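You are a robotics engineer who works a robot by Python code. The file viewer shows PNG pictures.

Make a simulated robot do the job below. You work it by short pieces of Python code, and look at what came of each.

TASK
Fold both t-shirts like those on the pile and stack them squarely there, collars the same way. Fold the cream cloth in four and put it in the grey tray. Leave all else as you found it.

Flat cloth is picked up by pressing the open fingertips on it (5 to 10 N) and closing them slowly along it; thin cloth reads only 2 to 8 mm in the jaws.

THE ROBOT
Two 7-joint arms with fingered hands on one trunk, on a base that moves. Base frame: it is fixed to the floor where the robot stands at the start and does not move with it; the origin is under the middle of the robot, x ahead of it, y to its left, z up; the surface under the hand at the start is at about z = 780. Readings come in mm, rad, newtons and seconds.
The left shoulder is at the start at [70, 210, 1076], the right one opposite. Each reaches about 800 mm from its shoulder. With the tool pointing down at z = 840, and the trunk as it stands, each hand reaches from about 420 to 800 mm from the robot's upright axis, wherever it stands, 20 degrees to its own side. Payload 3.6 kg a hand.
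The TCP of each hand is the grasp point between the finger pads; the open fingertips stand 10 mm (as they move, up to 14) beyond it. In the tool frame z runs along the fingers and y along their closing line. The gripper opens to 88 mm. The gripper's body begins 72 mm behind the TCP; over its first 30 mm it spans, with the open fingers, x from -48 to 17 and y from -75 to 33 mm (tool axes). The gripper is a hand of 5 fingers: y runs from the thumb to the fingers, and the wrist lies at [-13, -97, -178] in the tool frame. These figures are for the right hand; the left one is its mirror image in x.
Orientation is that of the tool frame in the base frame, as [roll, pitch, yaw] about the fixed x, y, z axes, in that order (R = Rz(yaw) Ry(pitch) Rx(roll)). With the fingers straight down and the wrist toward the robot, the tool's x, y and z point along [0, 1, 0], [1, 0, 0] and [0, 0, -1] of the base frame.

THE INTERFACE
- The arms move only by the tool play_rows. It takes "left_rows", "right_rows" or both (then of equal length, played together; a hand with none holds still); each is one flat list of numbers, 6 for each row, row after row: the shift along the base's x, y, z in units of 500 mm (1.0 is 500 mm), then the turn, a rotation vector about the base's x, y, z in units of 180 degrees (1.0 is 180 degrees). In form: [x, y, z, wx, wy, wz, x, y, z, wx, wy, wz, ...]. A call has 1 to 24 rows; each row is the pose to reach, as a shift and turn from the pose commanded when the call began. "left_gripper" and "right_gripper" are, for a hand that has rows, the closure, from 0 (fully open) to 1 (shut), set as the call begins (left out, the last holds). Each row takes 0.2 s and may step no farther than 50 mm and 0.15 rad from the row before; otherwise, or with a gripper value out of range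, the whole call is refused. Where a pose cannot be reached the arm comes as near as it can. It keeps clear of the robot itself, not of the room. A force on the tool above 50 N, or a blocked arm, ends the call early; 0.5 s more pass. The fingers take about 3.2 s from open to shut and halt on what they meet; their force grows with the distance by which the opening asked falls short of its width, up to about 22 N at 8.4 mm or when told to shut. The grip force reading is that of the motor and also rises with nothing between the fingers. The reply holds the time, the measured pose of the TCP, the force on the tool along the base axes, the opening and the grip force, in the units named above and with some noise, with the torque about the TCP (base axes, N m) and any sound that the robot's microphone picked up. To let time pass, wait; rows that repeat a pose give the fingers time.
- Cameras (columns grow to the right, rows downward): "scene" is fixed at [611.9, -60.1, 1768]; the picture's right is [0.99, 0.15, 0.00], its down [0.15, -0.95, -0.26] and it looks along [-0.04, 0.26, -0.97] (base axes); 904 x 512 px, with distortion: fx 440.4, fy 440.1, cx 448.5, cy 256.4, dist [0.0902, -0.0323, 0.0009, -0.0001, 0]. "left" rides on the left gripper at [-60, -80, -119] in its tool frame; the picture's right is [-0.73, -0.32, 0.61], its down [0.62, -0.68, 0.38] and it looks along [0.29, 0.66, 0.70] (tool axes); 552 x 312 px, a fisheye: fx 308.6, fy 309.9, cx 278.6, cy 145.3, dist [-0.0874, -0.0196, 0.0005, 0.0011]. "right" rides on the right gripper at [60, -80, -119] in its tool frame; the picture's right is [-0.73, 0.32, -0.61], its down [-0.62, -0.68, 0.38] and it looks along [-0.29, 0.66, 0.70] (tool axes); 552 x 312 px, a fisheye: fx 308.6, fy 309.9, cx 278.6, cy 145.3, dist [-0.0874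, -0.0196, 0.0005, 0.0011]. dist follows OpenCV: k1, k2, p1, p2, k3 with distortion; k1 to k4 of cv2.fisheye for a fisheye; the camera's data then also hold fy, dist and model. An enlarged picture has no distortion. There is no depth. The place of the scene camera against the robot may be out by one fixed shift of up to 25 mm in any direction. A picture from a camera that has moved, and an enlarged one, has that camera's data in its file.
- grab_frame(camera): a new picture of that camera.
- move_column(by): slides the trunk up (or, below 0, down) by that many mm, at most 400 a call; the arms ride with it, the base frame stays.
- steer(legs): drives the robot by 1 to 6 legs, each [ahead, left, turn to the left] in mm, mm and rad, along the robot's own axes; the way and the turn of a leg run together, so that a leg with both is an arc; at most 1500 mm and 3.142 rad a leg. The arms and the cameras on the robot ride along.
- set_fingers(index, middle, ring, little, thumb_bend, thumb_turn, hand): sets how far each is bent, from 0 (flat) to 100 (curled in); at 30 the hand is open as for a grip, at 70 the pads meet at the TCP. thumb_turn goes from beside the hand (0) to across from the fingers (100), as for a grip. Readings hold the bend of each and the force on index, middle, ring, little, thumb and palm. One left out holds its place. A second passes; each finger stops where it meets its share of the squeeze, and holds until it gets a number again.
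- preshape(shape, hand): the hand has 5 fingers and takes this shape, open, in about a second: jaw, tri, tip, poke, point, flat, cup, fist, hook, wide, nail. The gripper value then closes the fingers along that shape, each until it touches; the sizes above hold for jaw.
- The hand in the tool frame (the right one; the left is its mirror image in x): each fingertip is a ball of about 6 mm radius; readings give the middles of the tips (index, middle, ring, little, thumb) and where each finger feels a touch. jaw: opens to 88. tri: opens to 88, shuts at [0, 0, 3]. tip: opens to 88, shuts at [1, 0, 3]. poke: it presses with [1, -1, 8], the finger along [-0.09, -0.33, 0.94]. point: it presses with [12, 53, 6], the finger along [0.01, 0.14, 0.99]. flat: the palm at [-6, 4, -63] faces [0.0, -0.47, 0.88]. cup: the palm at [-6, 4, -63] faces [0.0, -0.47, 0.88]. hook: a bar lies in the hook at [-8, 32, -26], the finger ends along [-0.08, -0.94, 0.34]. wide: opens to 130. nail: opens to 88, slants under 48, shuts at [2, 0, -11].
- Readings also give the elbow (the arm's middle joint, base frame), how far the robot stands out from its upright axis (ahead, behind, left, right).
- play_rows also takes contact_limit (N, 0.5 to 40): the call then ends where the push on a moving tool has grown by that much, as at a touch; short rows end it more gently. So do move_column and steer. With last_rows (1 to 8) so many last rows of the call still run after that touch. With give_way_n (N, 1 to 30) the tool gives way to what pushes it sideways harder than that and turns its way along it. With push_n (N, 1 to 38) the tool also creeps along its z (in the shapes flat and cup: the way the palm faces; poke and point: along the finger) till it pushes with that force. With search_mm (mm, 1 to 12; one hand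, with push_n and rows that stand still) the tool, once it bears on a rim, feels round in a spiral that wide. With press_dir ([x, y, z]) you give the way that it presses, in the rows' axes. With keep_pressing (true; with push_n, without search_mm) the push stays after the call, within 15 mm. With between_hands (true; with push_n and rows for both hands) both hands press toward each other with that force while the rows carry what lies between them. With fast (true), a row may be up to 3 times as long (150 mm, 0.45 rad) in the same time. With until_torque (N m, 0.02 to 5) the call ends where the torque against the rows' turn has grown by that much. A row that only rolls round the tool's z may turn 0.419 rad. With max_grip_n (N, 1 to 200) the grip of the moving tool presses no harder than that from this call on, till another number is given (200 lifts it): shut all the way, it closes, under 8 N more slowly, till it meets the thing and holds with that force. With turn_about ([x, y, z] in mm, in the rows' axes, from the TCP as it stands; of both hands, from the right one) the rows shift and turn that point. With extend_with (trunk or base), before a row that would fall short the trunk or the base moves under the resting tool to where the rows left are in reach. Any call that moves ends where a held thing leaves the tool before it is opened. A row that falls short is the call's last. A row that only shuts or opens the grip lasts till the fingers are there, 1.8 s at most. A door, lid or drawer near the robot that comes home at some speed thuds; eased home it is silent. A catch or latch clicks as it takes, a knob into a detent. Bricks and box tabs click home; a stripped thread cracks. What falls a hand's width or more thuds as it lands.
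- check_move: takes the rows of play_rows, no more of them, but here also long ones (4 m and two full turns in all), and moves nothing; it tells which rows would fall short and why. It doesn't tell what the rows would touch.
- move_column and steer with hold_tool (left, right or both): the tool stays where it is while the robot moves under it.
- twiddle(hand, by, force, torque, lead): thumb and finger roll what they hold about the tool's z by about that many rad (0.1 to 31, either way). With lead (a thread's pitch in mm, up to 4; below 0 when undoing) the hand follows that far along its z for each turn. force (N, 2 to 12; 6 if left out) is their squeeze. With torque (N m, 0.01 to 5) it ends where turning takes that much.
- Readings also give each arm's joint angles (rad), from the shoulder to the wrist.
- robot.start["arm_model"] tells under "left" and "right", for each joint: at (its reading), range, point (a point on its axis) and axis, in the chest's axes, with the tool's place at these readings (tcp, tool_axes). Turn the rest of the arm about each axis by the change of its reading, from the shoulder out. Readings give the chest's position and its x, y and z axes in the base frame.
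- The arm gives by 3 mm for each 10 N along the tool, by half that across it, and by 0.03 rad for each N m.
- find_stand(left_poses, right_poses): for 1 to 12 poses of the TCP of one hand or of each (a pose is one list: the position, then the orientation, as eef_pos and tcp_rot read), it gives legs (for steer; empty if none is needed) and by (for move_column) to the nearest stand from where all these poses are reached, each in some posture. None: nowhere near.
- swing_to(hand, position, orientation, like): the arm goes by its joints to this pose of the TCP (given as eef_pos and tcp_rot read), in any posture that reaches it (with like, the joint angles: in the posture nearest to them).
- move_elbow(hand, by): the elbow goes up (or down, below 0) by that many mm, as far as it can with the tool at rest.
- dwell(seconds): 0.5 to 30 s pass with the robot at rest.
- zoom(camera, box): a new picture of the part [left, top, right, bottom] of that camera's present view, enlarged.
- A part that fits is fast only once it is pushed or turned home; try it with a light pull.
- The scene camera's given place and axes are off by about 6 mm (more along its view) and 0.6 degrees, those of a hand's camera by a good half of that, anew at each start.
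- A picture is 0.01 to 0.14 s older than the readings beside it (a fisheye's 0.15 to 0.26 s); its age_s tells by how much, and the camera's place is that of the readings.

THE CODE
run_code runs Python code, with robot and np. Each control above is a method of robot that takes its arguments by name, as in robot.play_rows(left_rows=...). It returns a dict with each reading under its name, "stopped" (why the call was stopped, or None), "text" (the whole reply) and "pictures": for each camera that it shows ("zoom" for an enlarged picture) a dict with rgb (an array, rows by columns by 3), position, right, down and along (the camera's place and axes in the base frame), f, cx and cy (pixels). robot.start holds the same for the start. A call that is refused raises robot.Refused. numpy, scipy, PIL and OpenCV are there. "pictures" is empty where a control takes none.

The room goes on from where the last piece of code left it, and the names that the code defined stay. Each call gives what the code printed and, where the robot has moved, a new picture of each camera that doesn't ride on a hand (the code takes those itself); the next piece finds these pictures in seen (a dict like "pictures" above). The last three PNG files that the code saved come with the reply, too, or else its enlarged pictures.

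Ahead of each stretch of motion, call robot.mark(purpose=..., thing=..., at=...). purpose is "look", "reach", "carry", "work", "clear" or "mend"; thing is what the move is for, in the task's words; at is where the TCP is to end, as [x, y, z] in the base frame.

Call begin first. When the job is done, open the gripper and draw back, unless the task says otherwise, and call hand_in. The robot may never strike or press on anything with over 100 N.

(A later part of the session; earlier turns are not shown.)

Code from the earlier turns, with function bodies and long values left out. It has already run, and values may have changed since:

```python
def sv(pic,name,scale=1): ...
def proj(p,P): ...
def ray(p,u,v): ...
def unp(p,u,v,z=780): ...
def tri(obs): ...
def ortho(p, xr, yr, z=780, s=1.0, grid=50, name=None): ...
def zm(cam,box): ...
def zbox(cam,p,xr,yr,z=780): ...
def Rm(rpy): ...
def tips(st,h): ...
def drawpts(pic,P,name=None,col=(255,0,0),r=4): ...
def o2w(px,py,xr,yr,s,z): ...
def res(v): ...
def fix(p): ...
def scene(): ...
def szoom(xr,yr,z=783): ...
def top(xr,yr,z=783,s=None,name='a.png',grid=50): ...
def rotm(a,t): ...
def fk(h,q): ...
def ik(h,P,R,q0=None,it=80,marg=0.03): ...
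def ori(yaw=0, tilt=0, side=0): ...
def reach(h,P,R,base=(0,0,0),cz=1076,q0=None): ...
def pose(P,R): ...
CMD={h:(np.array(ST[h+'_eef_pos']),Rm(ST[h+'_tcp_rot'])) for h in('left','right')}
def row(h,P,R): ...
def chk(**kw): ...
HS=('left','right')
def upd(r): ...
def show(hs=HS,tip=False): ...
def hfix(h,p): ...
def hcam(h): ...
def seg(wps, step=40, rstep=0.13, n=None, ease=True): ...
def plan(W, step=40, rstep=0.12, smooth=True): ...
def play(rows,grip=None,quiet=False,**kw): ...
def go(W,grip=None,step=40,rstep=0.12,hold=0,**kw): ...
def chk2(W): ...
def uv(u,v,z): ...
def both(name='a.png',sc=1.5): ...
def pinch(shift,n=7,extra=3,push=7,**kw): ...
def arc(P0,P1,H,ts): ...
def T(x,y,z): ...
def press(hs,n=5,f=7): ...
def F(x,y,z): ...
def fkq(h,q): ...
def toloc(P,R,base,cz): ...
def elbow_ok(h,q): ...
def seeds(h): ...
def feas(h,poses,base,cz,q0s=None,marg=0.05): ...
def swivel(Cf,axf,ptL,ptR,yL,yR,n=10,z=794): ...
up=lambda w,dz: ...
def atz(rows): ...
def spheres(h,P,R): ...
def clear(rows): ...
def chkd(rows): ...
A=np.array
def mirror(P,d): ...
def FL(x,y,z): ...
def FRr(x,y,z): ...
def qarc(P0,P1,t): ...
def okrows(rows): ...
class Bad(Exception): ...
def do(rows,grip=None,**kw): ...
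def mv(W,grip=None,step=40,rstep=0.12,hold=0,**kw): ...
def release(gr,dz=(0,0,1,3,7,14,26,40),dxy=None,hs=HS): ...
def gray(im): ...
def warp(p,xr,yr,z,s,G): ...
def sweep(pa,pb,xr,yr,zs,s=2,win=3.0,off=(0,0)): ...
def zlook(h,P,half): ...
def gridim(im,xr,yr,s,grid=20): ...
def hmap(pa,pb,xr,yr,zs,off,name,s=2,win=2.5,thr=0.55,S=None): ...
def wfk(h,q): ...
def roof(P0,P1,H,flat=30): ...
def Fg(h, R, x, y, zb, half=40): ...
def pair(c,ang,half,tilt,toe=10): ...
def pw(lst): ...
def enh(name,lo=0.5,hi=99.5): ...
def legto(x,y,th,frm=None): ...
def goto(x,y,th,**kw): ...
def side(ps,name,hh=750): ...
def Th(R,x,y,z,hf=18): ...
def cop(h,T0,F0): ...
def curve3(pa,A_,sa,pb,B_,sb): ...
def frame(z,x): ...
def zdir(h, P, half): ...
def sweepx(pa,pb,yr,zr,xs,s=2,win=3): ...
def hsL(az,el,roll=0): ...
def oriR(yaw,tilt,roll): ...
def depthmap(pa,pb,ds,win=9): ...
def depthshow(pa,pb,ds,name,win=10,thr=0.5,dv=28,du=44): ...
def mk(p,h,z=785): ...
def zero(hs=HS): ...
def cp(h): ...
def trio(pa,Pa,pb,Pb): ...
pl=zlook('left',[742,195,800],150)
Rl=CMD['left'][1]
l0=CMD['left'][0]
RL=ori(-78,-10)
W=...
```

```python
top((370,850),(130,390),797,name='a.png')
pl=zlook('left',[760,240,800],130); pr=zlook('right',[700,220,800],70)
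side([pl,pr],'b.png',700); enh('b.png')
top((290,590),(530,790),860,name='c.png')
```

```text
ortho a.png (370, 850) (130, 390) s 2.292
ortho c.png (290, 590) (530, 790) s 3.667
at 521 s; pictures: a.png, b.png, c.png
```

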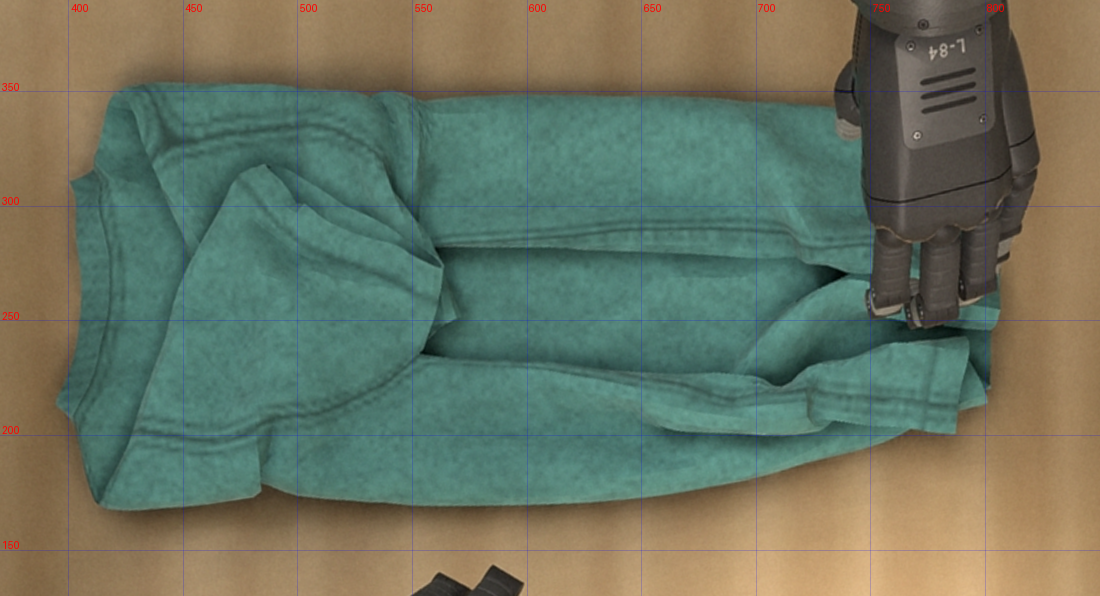

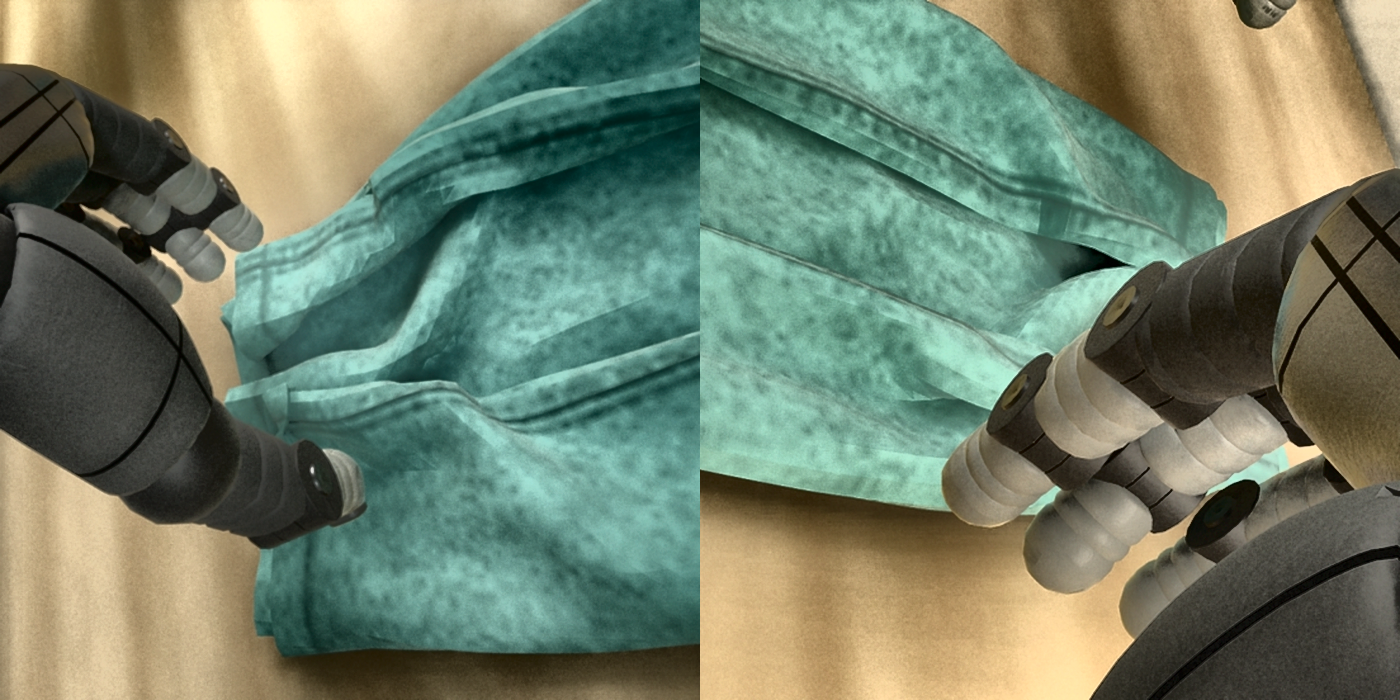

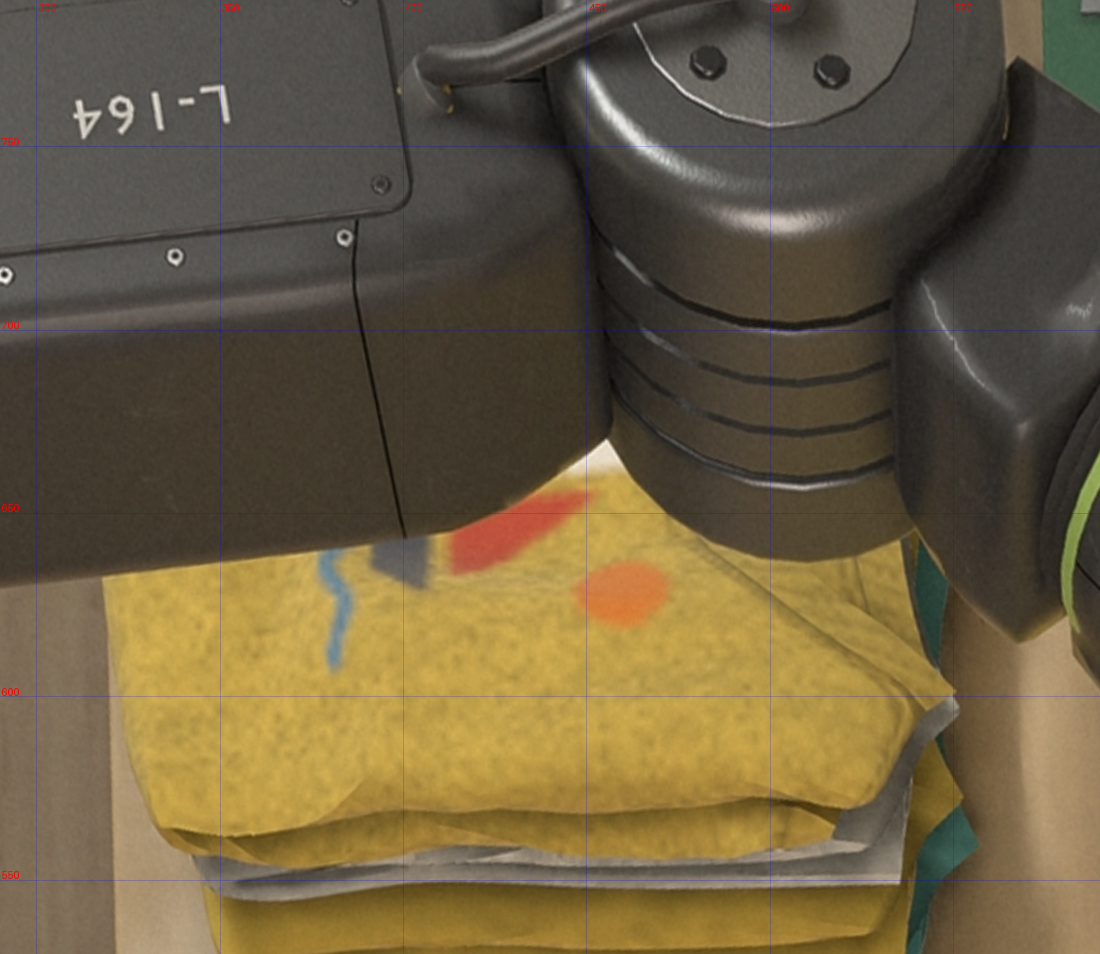

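```python
L=hcam('left'); ortho(L,(660,850),(160,360),795,4.5,25,'a.png')
for sep in (80,95,110,125):
    print(sep,[(toe,sd,float(clear({'left':[(A([790,265+sep/2,795.]),ori(-toe,-5,-sd))],'right':[(A([790,265-sep/2,795.]),ori(toe,-5,sd))]})[0])) for toe,sd in((15,0),(20,0),(25,0),(30,0),(20,5),(25,5))])
```

```text
80 [(15, 0, -36.0), (20, 0, -21.3), (25, 0, -6.2), (30, 0, 6.1), (20, 5, -1.7), (25, 5, 12.7)]
95 [(15, 0, -21.0), (20, 0, -6.3), (25, 0, 8.8), (30, 0, 21.1), (20, 5, 13.3), (25, 5, 27.7)]
110 [(15, 0, -6.0), (20, 0, 8.7), (25, 0, 23.8), (30, 0, 36.1), (20, 5, 28.3), (25, 5, 42.7)]
125 [(15, 0, 9.0), (20, 0, 23.7), (25, 0, 38.8), (30, 0, 51.1), (20, 5, 43.3), (25, 5, 57.7)]
at 521 s; pictures: a.png
```

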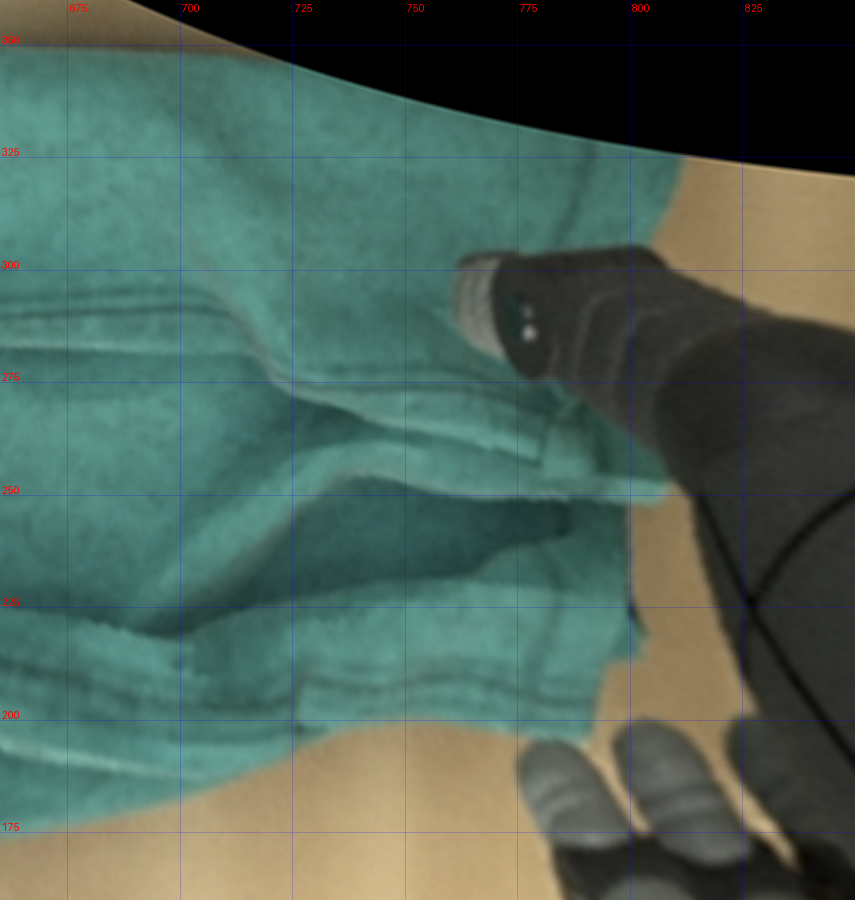

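```python
robot.mark(purpose='reach',thing='teal t-shirt, hem corners',at=[790,226,796])
W={'left':[(A([765,310,878.]),ori(-60,-5)),(A([790,330,868.]),ori(-40,-4)),(A([797,318,835.]),ori(-28,-4))],
   'right':[(A([660,120,895.]),ori(48,2)),(A([755,185,872.]),ori(35,-3)),(A([791,226,835.]),ori(28,-6))]}
rows=plan(W,35,0.11); chkd(rows)
do(rows,{'left':0.59,'right':0.59}); show(tip=True); zero()
pl=zlook('left',[790,318,790],70); pr=zlook('right',[790,226,790],70)
side([mk(pl,'left',790),mk(pr,'right',790)],'b.png',620)
top((600,880),(130,400),797,name='a.png')
```

```text
every row is in reach
rows 9 clear (np.float64(15.2), 8)
t 524.1 stop None base [157.0, 285.5, 0.003] chest z 1079.6
  left [797.7, 318.1, 834.3] [-3.075, -0.002, 1.084] F [-0.6, -0.4, -0.2] gap 36.4 gf 0.0 ff [0.0, 0.0, 0.0, 0.0, 0.0, 0.0] q [1.52, 0.34, -1.69, 1.24, 1.29, -0.9, 0.52] el [522.0, 576.0, 1062.0]
    tips [[816.6, 302.5, 830.2], [823.0, 315.4, 829.7], [829.9, 326.7, 831.2], [837.2, 336.1, 842.3], [776.1, 329.4, 833.8]]
  right [791.3, 226.0, 833.9] [-3.035, 0.005, 2.062] F [-0.5, -0.7, 0.7] gap 36.7 gf 0.0 ff [0.0, 0.0, 0.0, 0.0, 0.0, 0.0] q [1.46, 0.43, -1.57, 1.29, 1.25, -1.0, 0.45] el [514.0, -23.0, 1047.0]
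    tips [[810.3, 242.1, 829.4], [816.2, 229.3, 828.6], [824.5, 216.6, 831.4], [831.7, 208.0, 841.2], [769.3, 214.2, 835.0]]
ortho a.png (600, 880) (130, 400) s 3.704
at 524 s; pictures: scene, b.png, a.png
```

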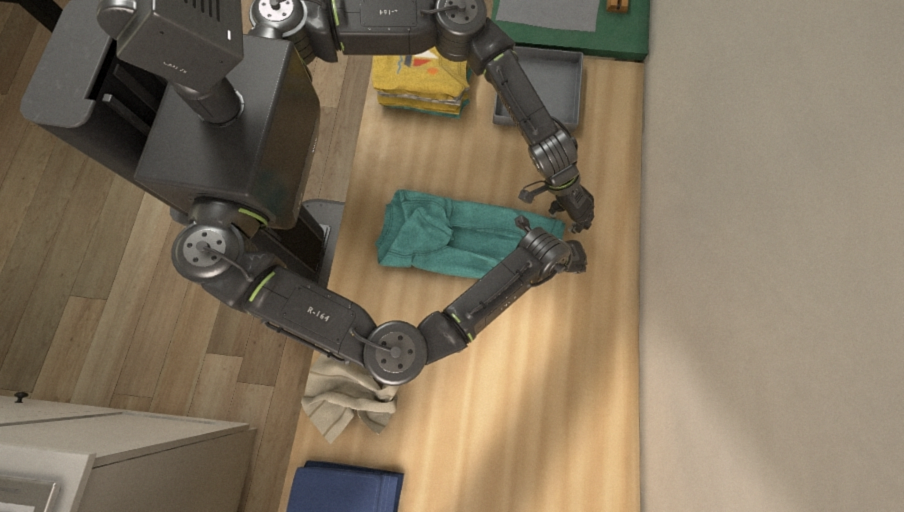

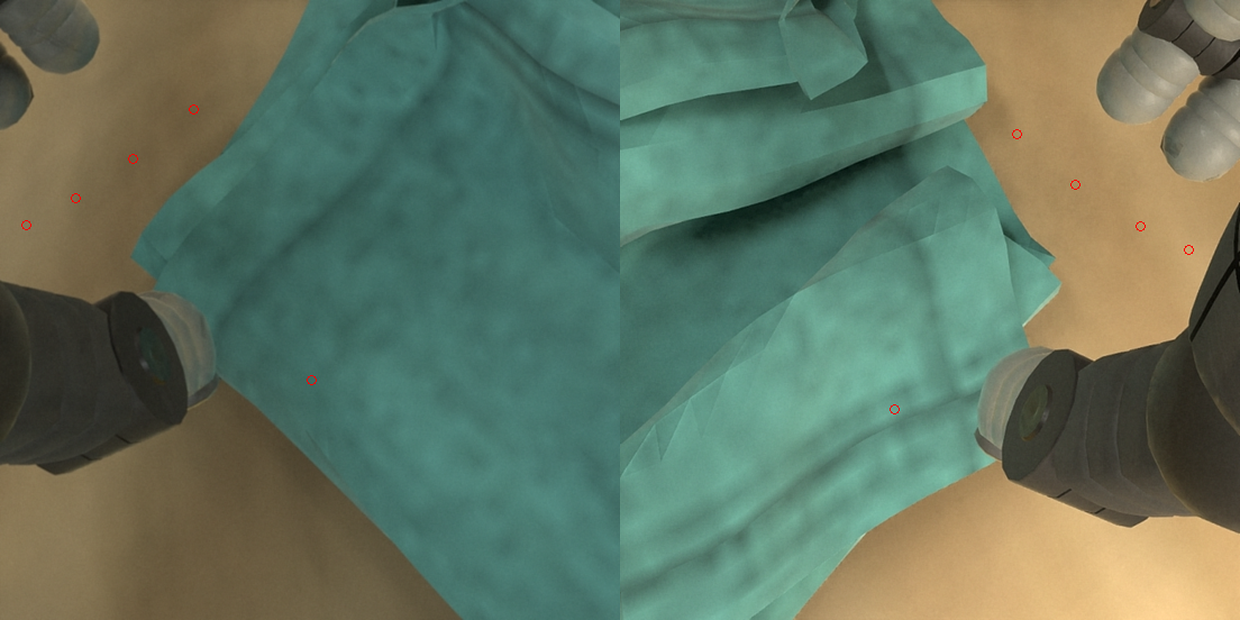

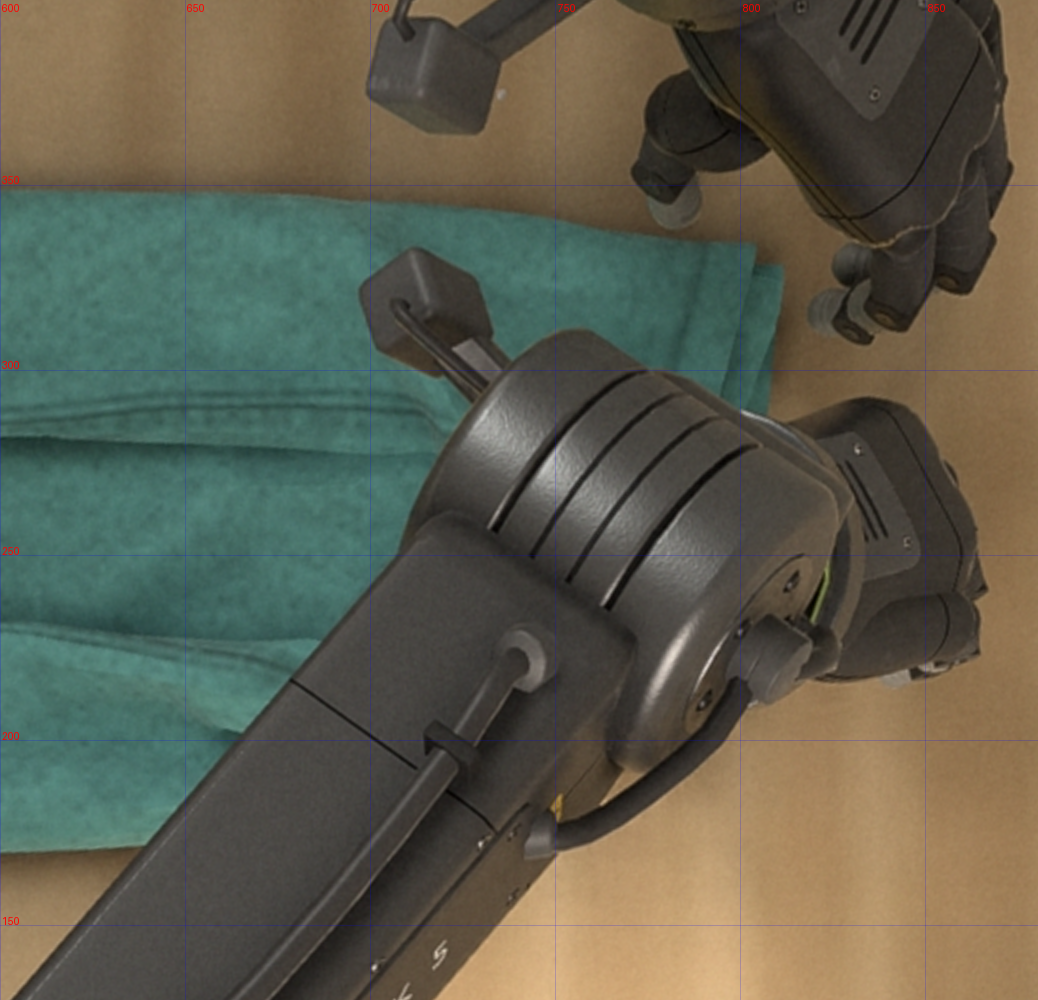

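```python
W={'left':[(A([798,314,797.]),ori(-28,-4))],'right':[(A([792,224,798.]),ori(28,-6))]}
mv(W,step=14)
press(HS,5,8); show()
cp('left');cp('right')
pl=zlook('left',[795,316,790],70); pr=zlook('right',[790,226,790],70)
side([pl,pr],'b.png',620)
```

```text
t 527.0 stop None base [157.0, 285.5, 0.003] chest z 1079.7
  left [797.3, 314.1, 791.5] [-3.079, 0.0, 1.084] F [1.1, -1.1, 9.9] gap 34.5 gf 0.0 ff [6.1, 1.5, 0.0, 0.0, 0.0, 0.0] q [1.45, 0.31, -1.73, 1.18, 1.25, -0.82, 0.53] el [522.0, 565.0, 1040.0]
  right [790.7, 223.9, 792.6] [-3.046, -0.007, 2.062] F [1.2, -0.7, 10.9] gap 36.1 gf 0.1 ff [8.3, 0.9, 0.0, 0.0, 0.0, 0.0] q [1.38, 0.42, -1.58, 1.25, 1.21, -0.92, 0.44] el [512.0, -20.0, 1024.0]
left centre of pressure (tool x,y) -2.5 5.6 F [  0.2   1.2 -10.2] T [-0.068 -0.024 -0.048]
right centre of pressure (tool x,y) 12.2 14.6 F [ -0.7   0.5 -10.3] T [-0.155  0.12  -0.023]
at 527 s; pictures: scene, b.png
```

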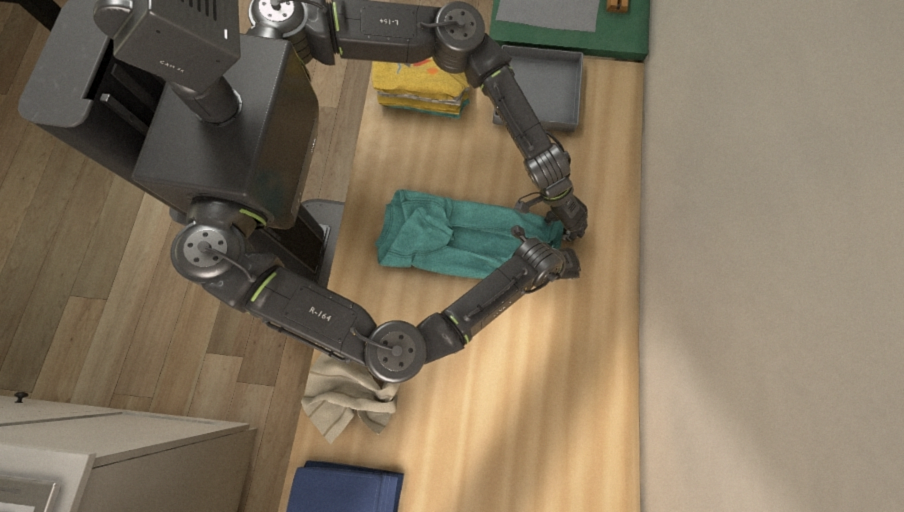

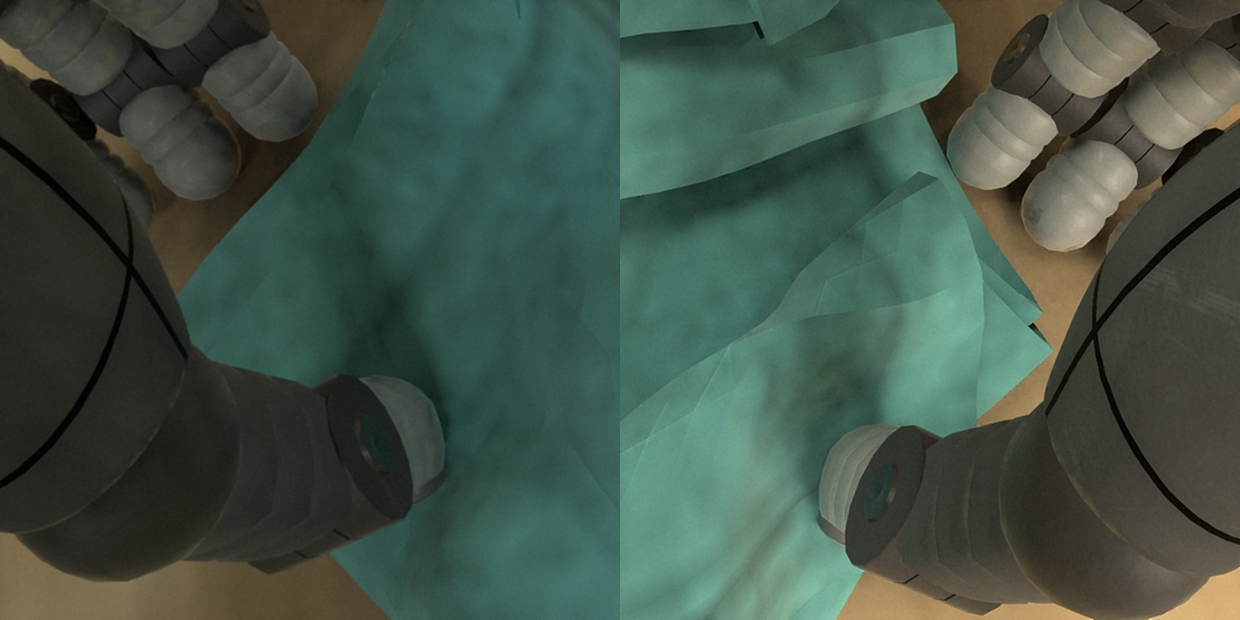

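```python
robot.mark(purpose='work',thing='teal t-shirt, half fold',at=[440,200,815])
n=7
rows={'left':[(CMD['left'][0]+A([-14.1,7.5,0])*min(1,(i+1)/n),ori(-28,-3.2)) for i in range(n+3)],'right':[(CMD['right'][0]+A([-14.1,-7.5,0])*min(1,(i+1)/n),ori(28,-4.6)) for i in range(n+3)]}
r=play(rows,grip={'left':1,'right':1},push_n=8,quiet=True); show()
W={'left':[(A([782,323,803.]),ori(-27,-2)),(A([775,328,825.]),ori(-25,2))],'right':[(A([777,211,804.]),ori(27,-3)),(A([772,198,825.]),ori(25,2))]}
mv(W,step=8,rstep=0.05); show()
both('b.png',1.6); top((370,850),(130,390),797,name='a.png')
```

```text
t 529.4 stop None base [157.0, 285.5, 0.003] chest z 1079.5
  left [783.2, 322.0, 792.3] [-3.072, -0.002, 1.082] F [1.5, 0.1, 7.5] gap 0.0 gf 22.0 ff [0.0, 0.0, 0.0, 0.1, 0.0, 0.0] q [1.46, 0.36, -1.74, 1.28, 1.22, -0.84, 0.59] el [519.0, 582.0, 1043.0]
  right [776.5, 216.3, 794.0] [-3.053, 0.004, 2.053] F [0.2, -0.9, 8.4] gap 0.0 gf 21.6 ff [0.0, 0.0, 0.1, 0.0, 0.0, 0.1] q [1.38, 0.48, -1.58, 1.36, 1.15, -0.93, 0.52] el [505.0, -38.0, 1025.0]
t 531.9 stop None base [157.0, 285.5, 0.003] chest z 1079.5
  left [775.1, 327.2, 820.9] [3.103, 0.003, 1.127] F [-0.1, -3.4, -0.8] gap 0.0 gf 22.3 ff [0.0, 0.0, 0.0, 0.0, 0.0, 0.1] q [1.49, 0.47, -1.72, 1.48, 1.03, -0.84, 0.8] el [509.0, 612.0, 1053.0]
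  right [771.8, 198.9, 822.0] [3.107, -0.002, 2.011] F [0.2, 2.6, 0.8] gap 0.0 gf 22.0 ff [0.0, 0.1, 0.0, 0.0, 0.0, 0.0] q [1.38, 0.62, -1.55, 1.56, 1.01, -0.9, 0.67] el [488.0, -75.0, 1030.0]
ortho a.png (370, 850) (130, 390) s 2.292
at 532 s; pictures: scene, b.png, a.png
```

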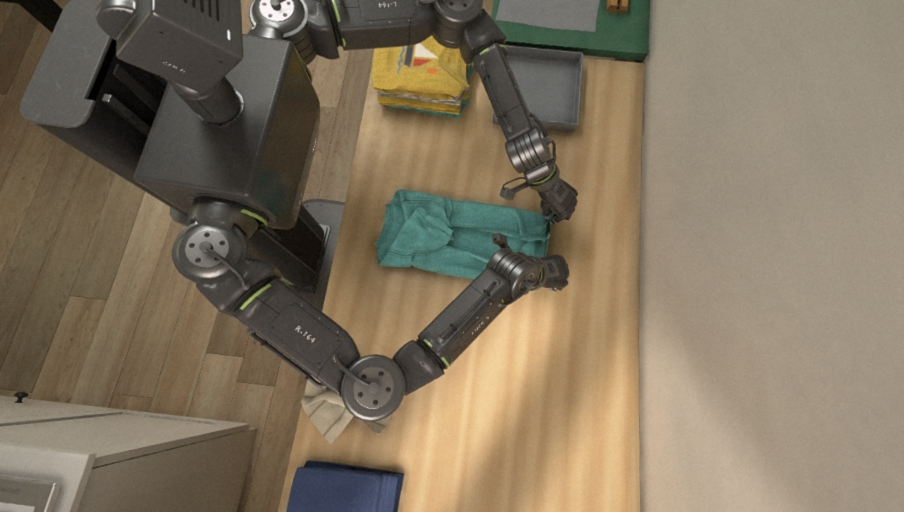

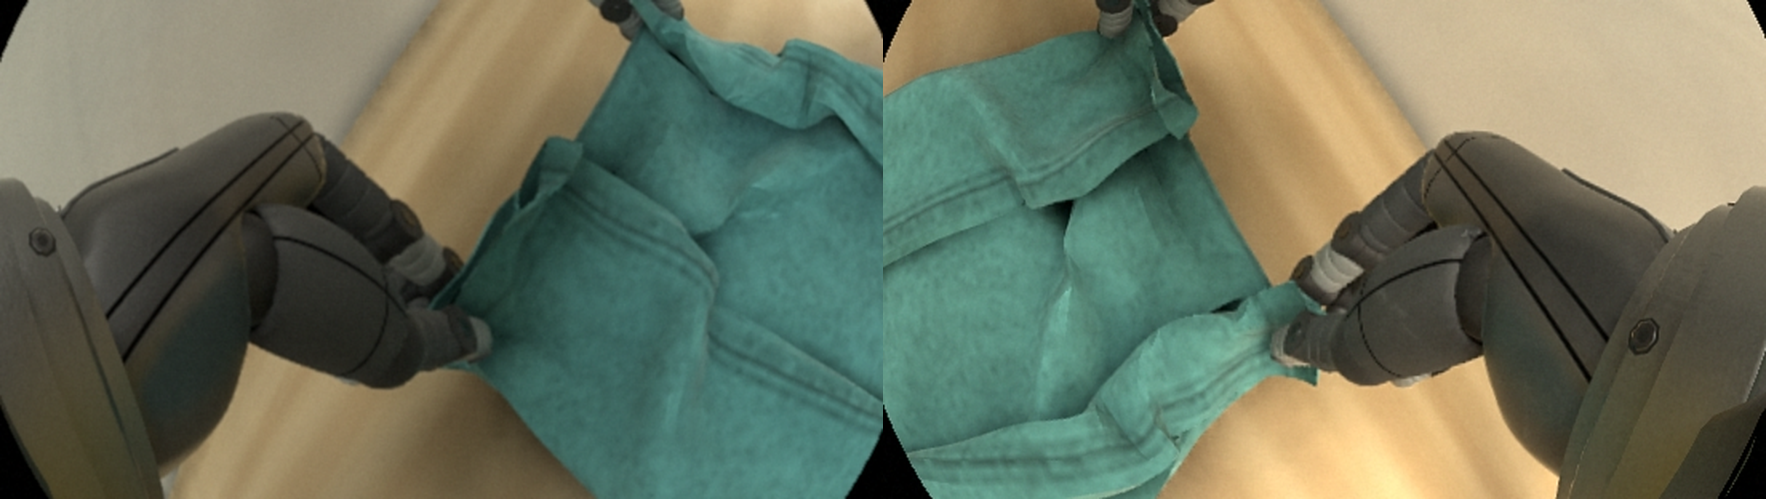

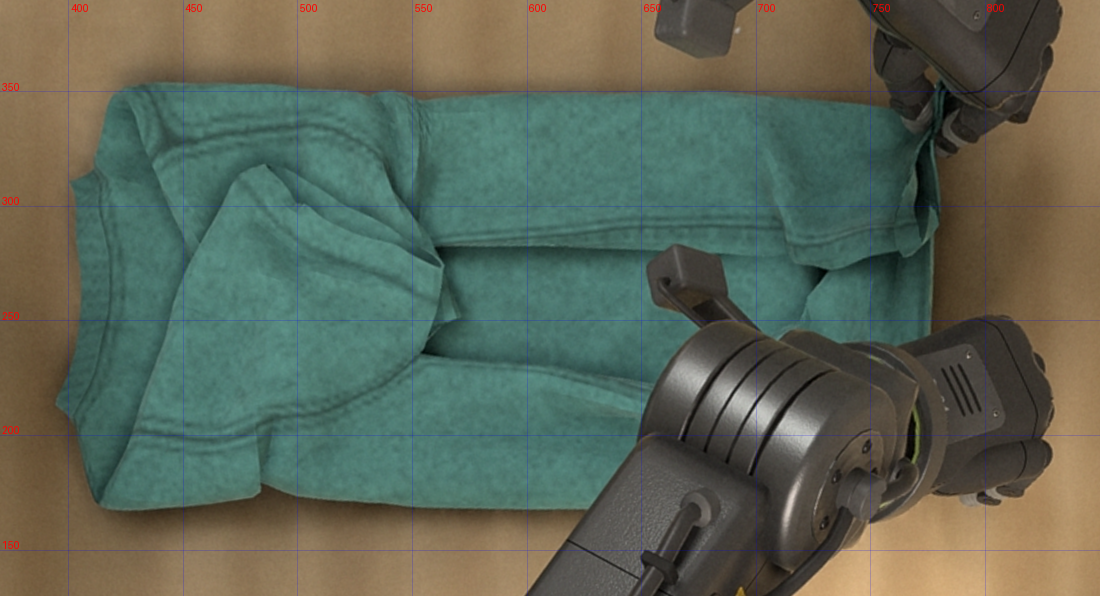

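```python
W=pw([pair([750,262.5,866],0,63,4,22),pair([708,262,905],0,63,10,19)])
mv(W,step=16,rstep=0.06)
r=goto(-25,283,0.003); show()
print(CMD['left'][0],CMD['right'][0])
both('b.png',1.6); top((350,750),(130,390),797,name='a.png')
```

```text
t 536.0 stop None base [-23.7, 284.4, 0.002] chest z 1078.7
  left [525.7, 321.8, 905.6] [2.969, -0.003, 1.238] F [-0.3, -2.1, -0.5] gap 0.0 gf 22.2 ff [0.1, 0.1, 0.1, 0.1, 0.0, 0.0] q [1.61, 0.61, -1.66, 1.95, 0.82, -1.11, 1.21] el [310.0, 650.0, 1086.0]
  right [526.1, 194.1, 905.0] [2.965, 0.002, 1.897] F [0.3, 2.0, 0.7] gap 0.0 gf 22.0 ff [0.0, 0.0, 0.1, 0.0, 0.0, 0.0] q [1.47, 0.79, -1.49, 2.01, 0.82, -1.12, 1.04] el [280.0, -121.0, 1056.0]
[525.7 321.8 905.6] [526.1 194.1 905. ]
ortho a.png (350, 750) (130, 390) s 2.75
at 536 s; pictures: scene, b.png, a.png
```

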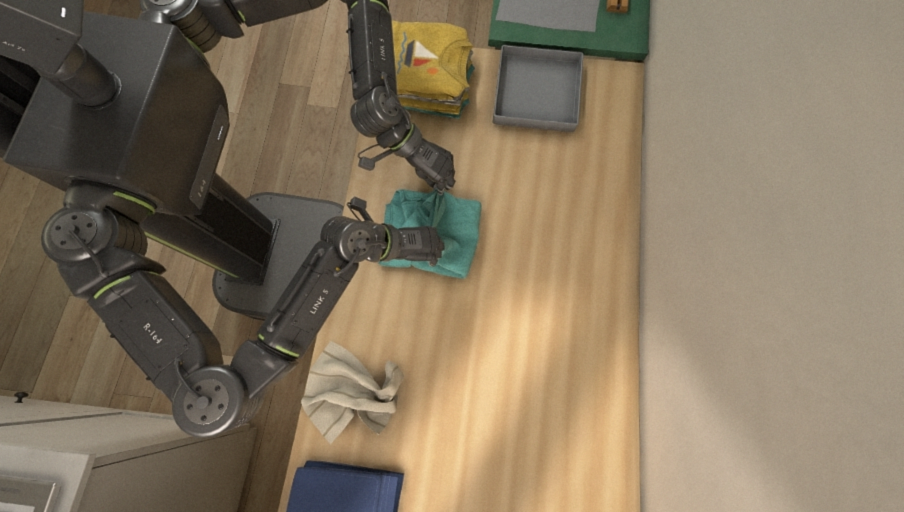

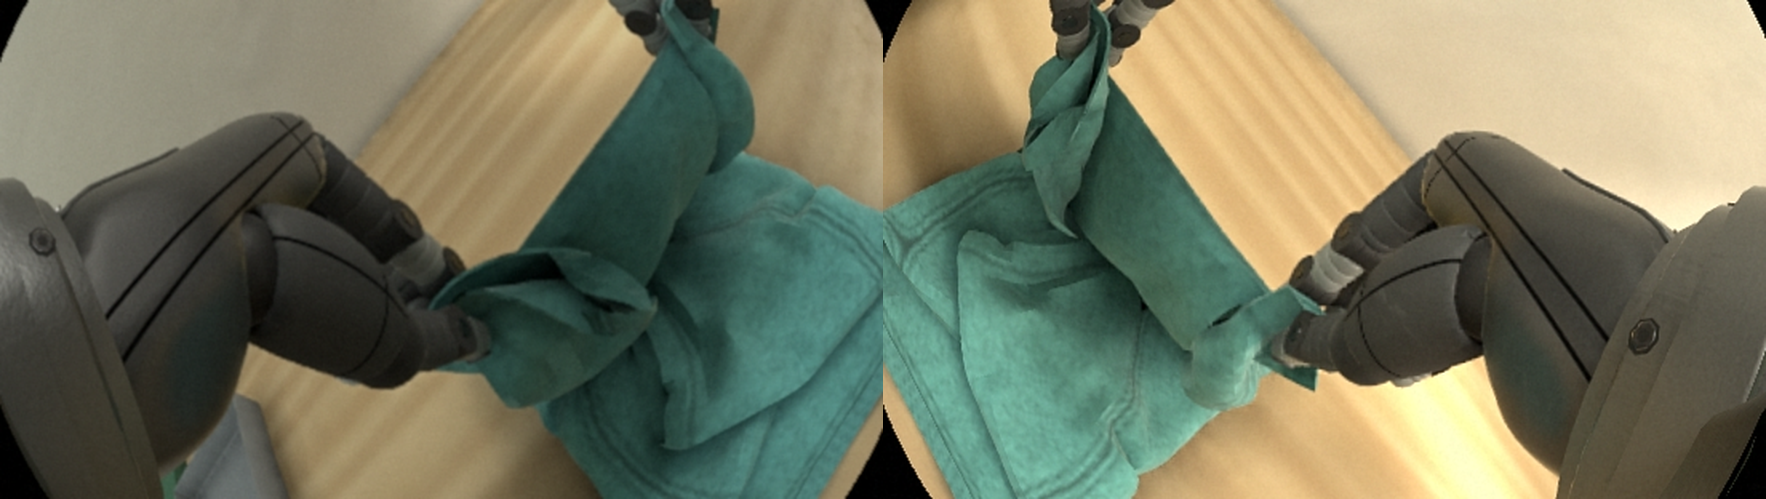

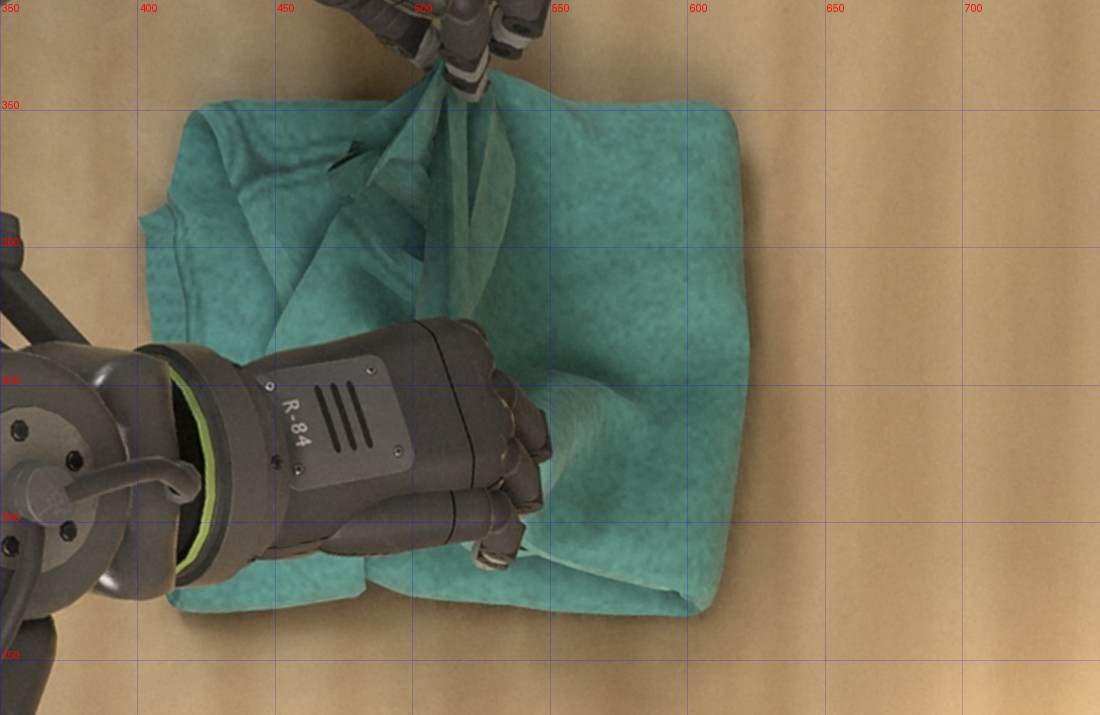

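```python
W=pw([pair([492,255,888],0,63,17,19),pair([465,256,862],0,63,25,19),pair([449,261,836],0,63,32,19)])
mv(W,step=14,rstep=0.06); show()
both('b.png',1.6); top((350,750),(130,390),800,name='a.png')
```

```text
t 538.2 stop None base [-23.7, 284.4, 0.002] chest z 1078.4
  left [449.6, 324.2, 835.6] [2.587, 0.0, 1.241] F [0.5, -2.0, -0.9] gap 0.0 gf 22.0 ff [0.0, 0.0, 0.1, 0.1, 0.0, 0.0] q [1.26, 0.73, -1.81, 2.3, -0.13, -1.26, 1.63] el [277.0, 680.0, 997.0]
  right [449.4, 198.0, 835.9] [2.587, 0.001, 1.903] F [0.8, 0.9, 1.4] gap 0.0 gf 22.2 ff [0.0, 0.0, 0.1, 0.0, 0.0, 0.0] q [1.06, 0.94, -1.59, 2.35, -0.16, -1.11, 1.48] el [223.0, -154.0, 977.0]
ortho a.png (350, 750) (130, 390) s 2.75
at 539 s; pictures: scene, b.png, a.png
```

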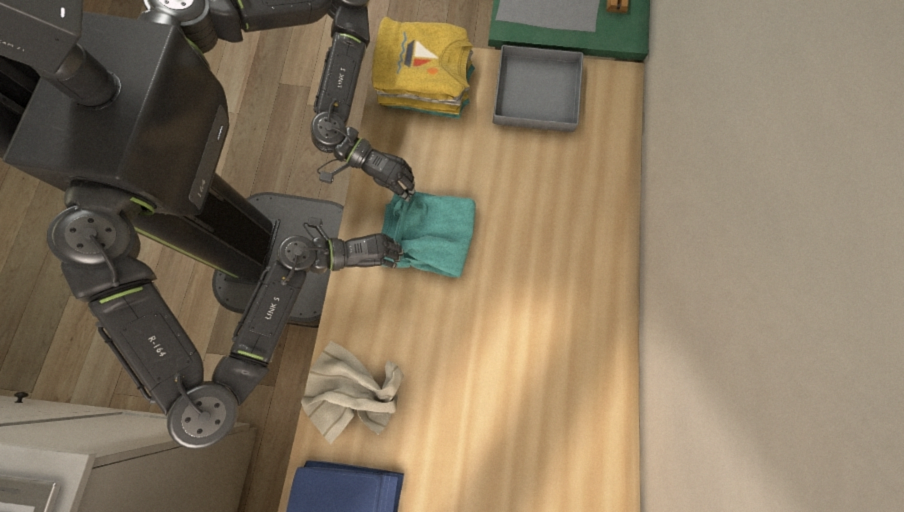

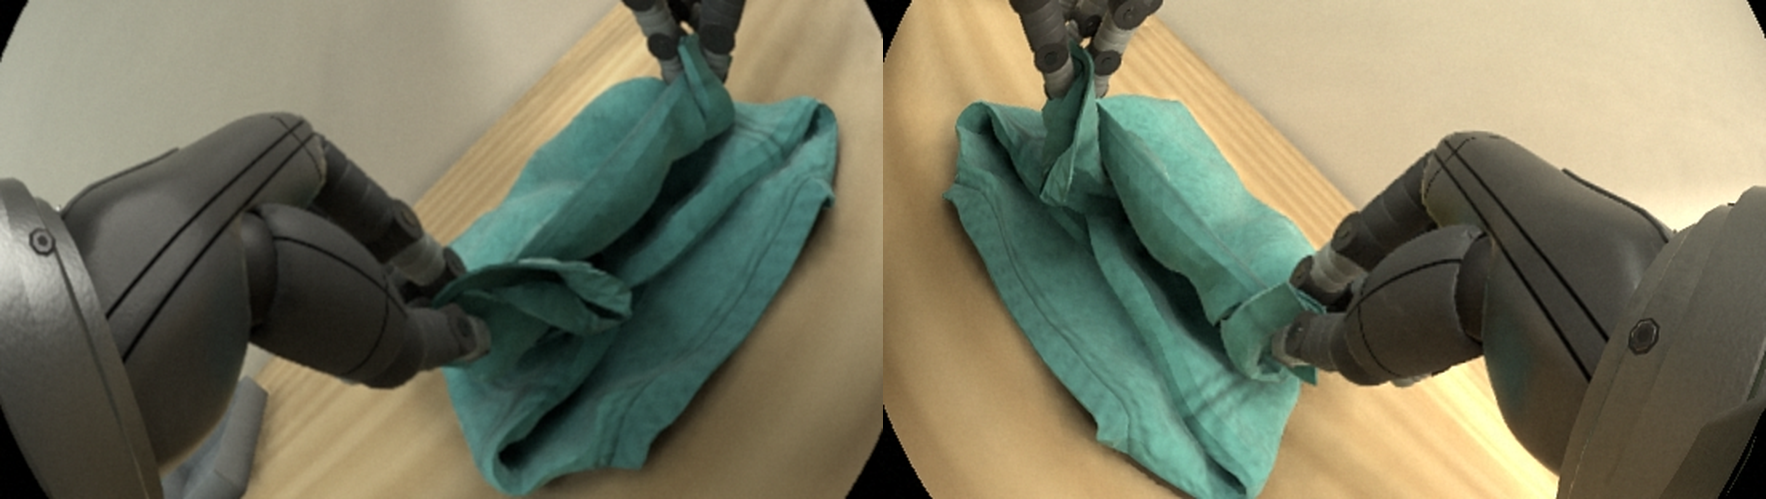

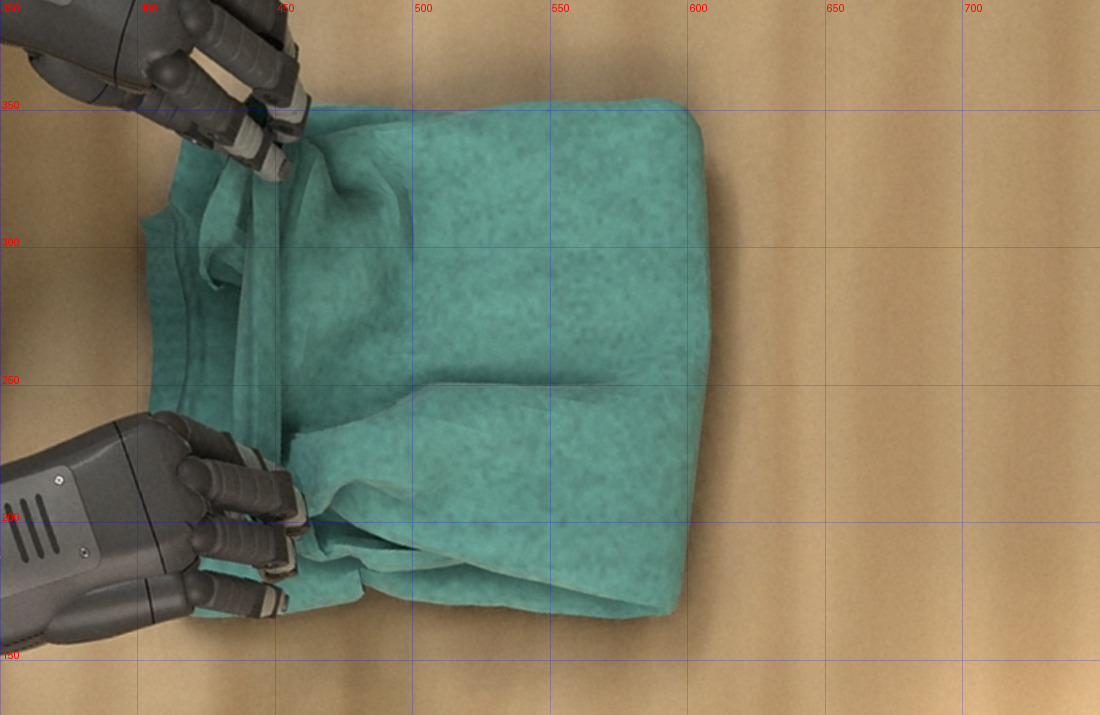

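```python
mv(pw([pair([446,262,821],0,63,33,19)]),step=8,rstep=0.05)
robot.mark(purpose='clear',thing='teal t-shirt',at=[420,262,880])
L=[pair([x,262,z],0,63+s,t,19) for x,z,t,s in ((446,821,33,0),(445,821,33,0),(443,821,32,0),(439,821,30,0),(433,820,27,0),(426,819,23,0),(418,818,19,0),(409,817,14,0),(401,816,10,0),(395,820,7,0),(395,834,5,1),(402,856,4,3),(420,880,3,6))]
rows=pw(L); chkd(rows)
do(rows,{'left':0.55,'right':0.55}); show()
both('b.png',1.6); top((350,750),(130,390),805,name='a.png')
```

```text
every row is in reach
rows 13 clear (np.float64(37.2), 10)
t 544.6 stop None base [-23.7, 284.4, 0.002] chest z 1078.1
  left [420.4, 331.2, 879.8] [3.086, 0.002, 1.236] F [-0.8, -0.5, -0.8] gap 40.0 gf 0.1 ff [0.1, 0.0, 0.0, 0.0, 0.0, 0.1] q [1.73, 0.67, -1.83, 2.28, 0.84, -1.22, 1.47] el [299.0, 665.0, 1111.0]
  right [420.0, 192.6, 880.1] [3.087, -0.002, 1.906] F [-0.1, -0.4, 1.0] gap 39.6 gf 0.0 ff [0.0, 0.0, 0.1, 0.1, 0.0, 0.0] q [1.57, 0.87, -1.66, 2.34, 0.84, -1.24, 1.27] el [263.0, -141.0, 1075.0]
ortho a.png (350, 750) (130, 390) s 2.75
at 545 s; pictures: scene, b.png, a.png
```

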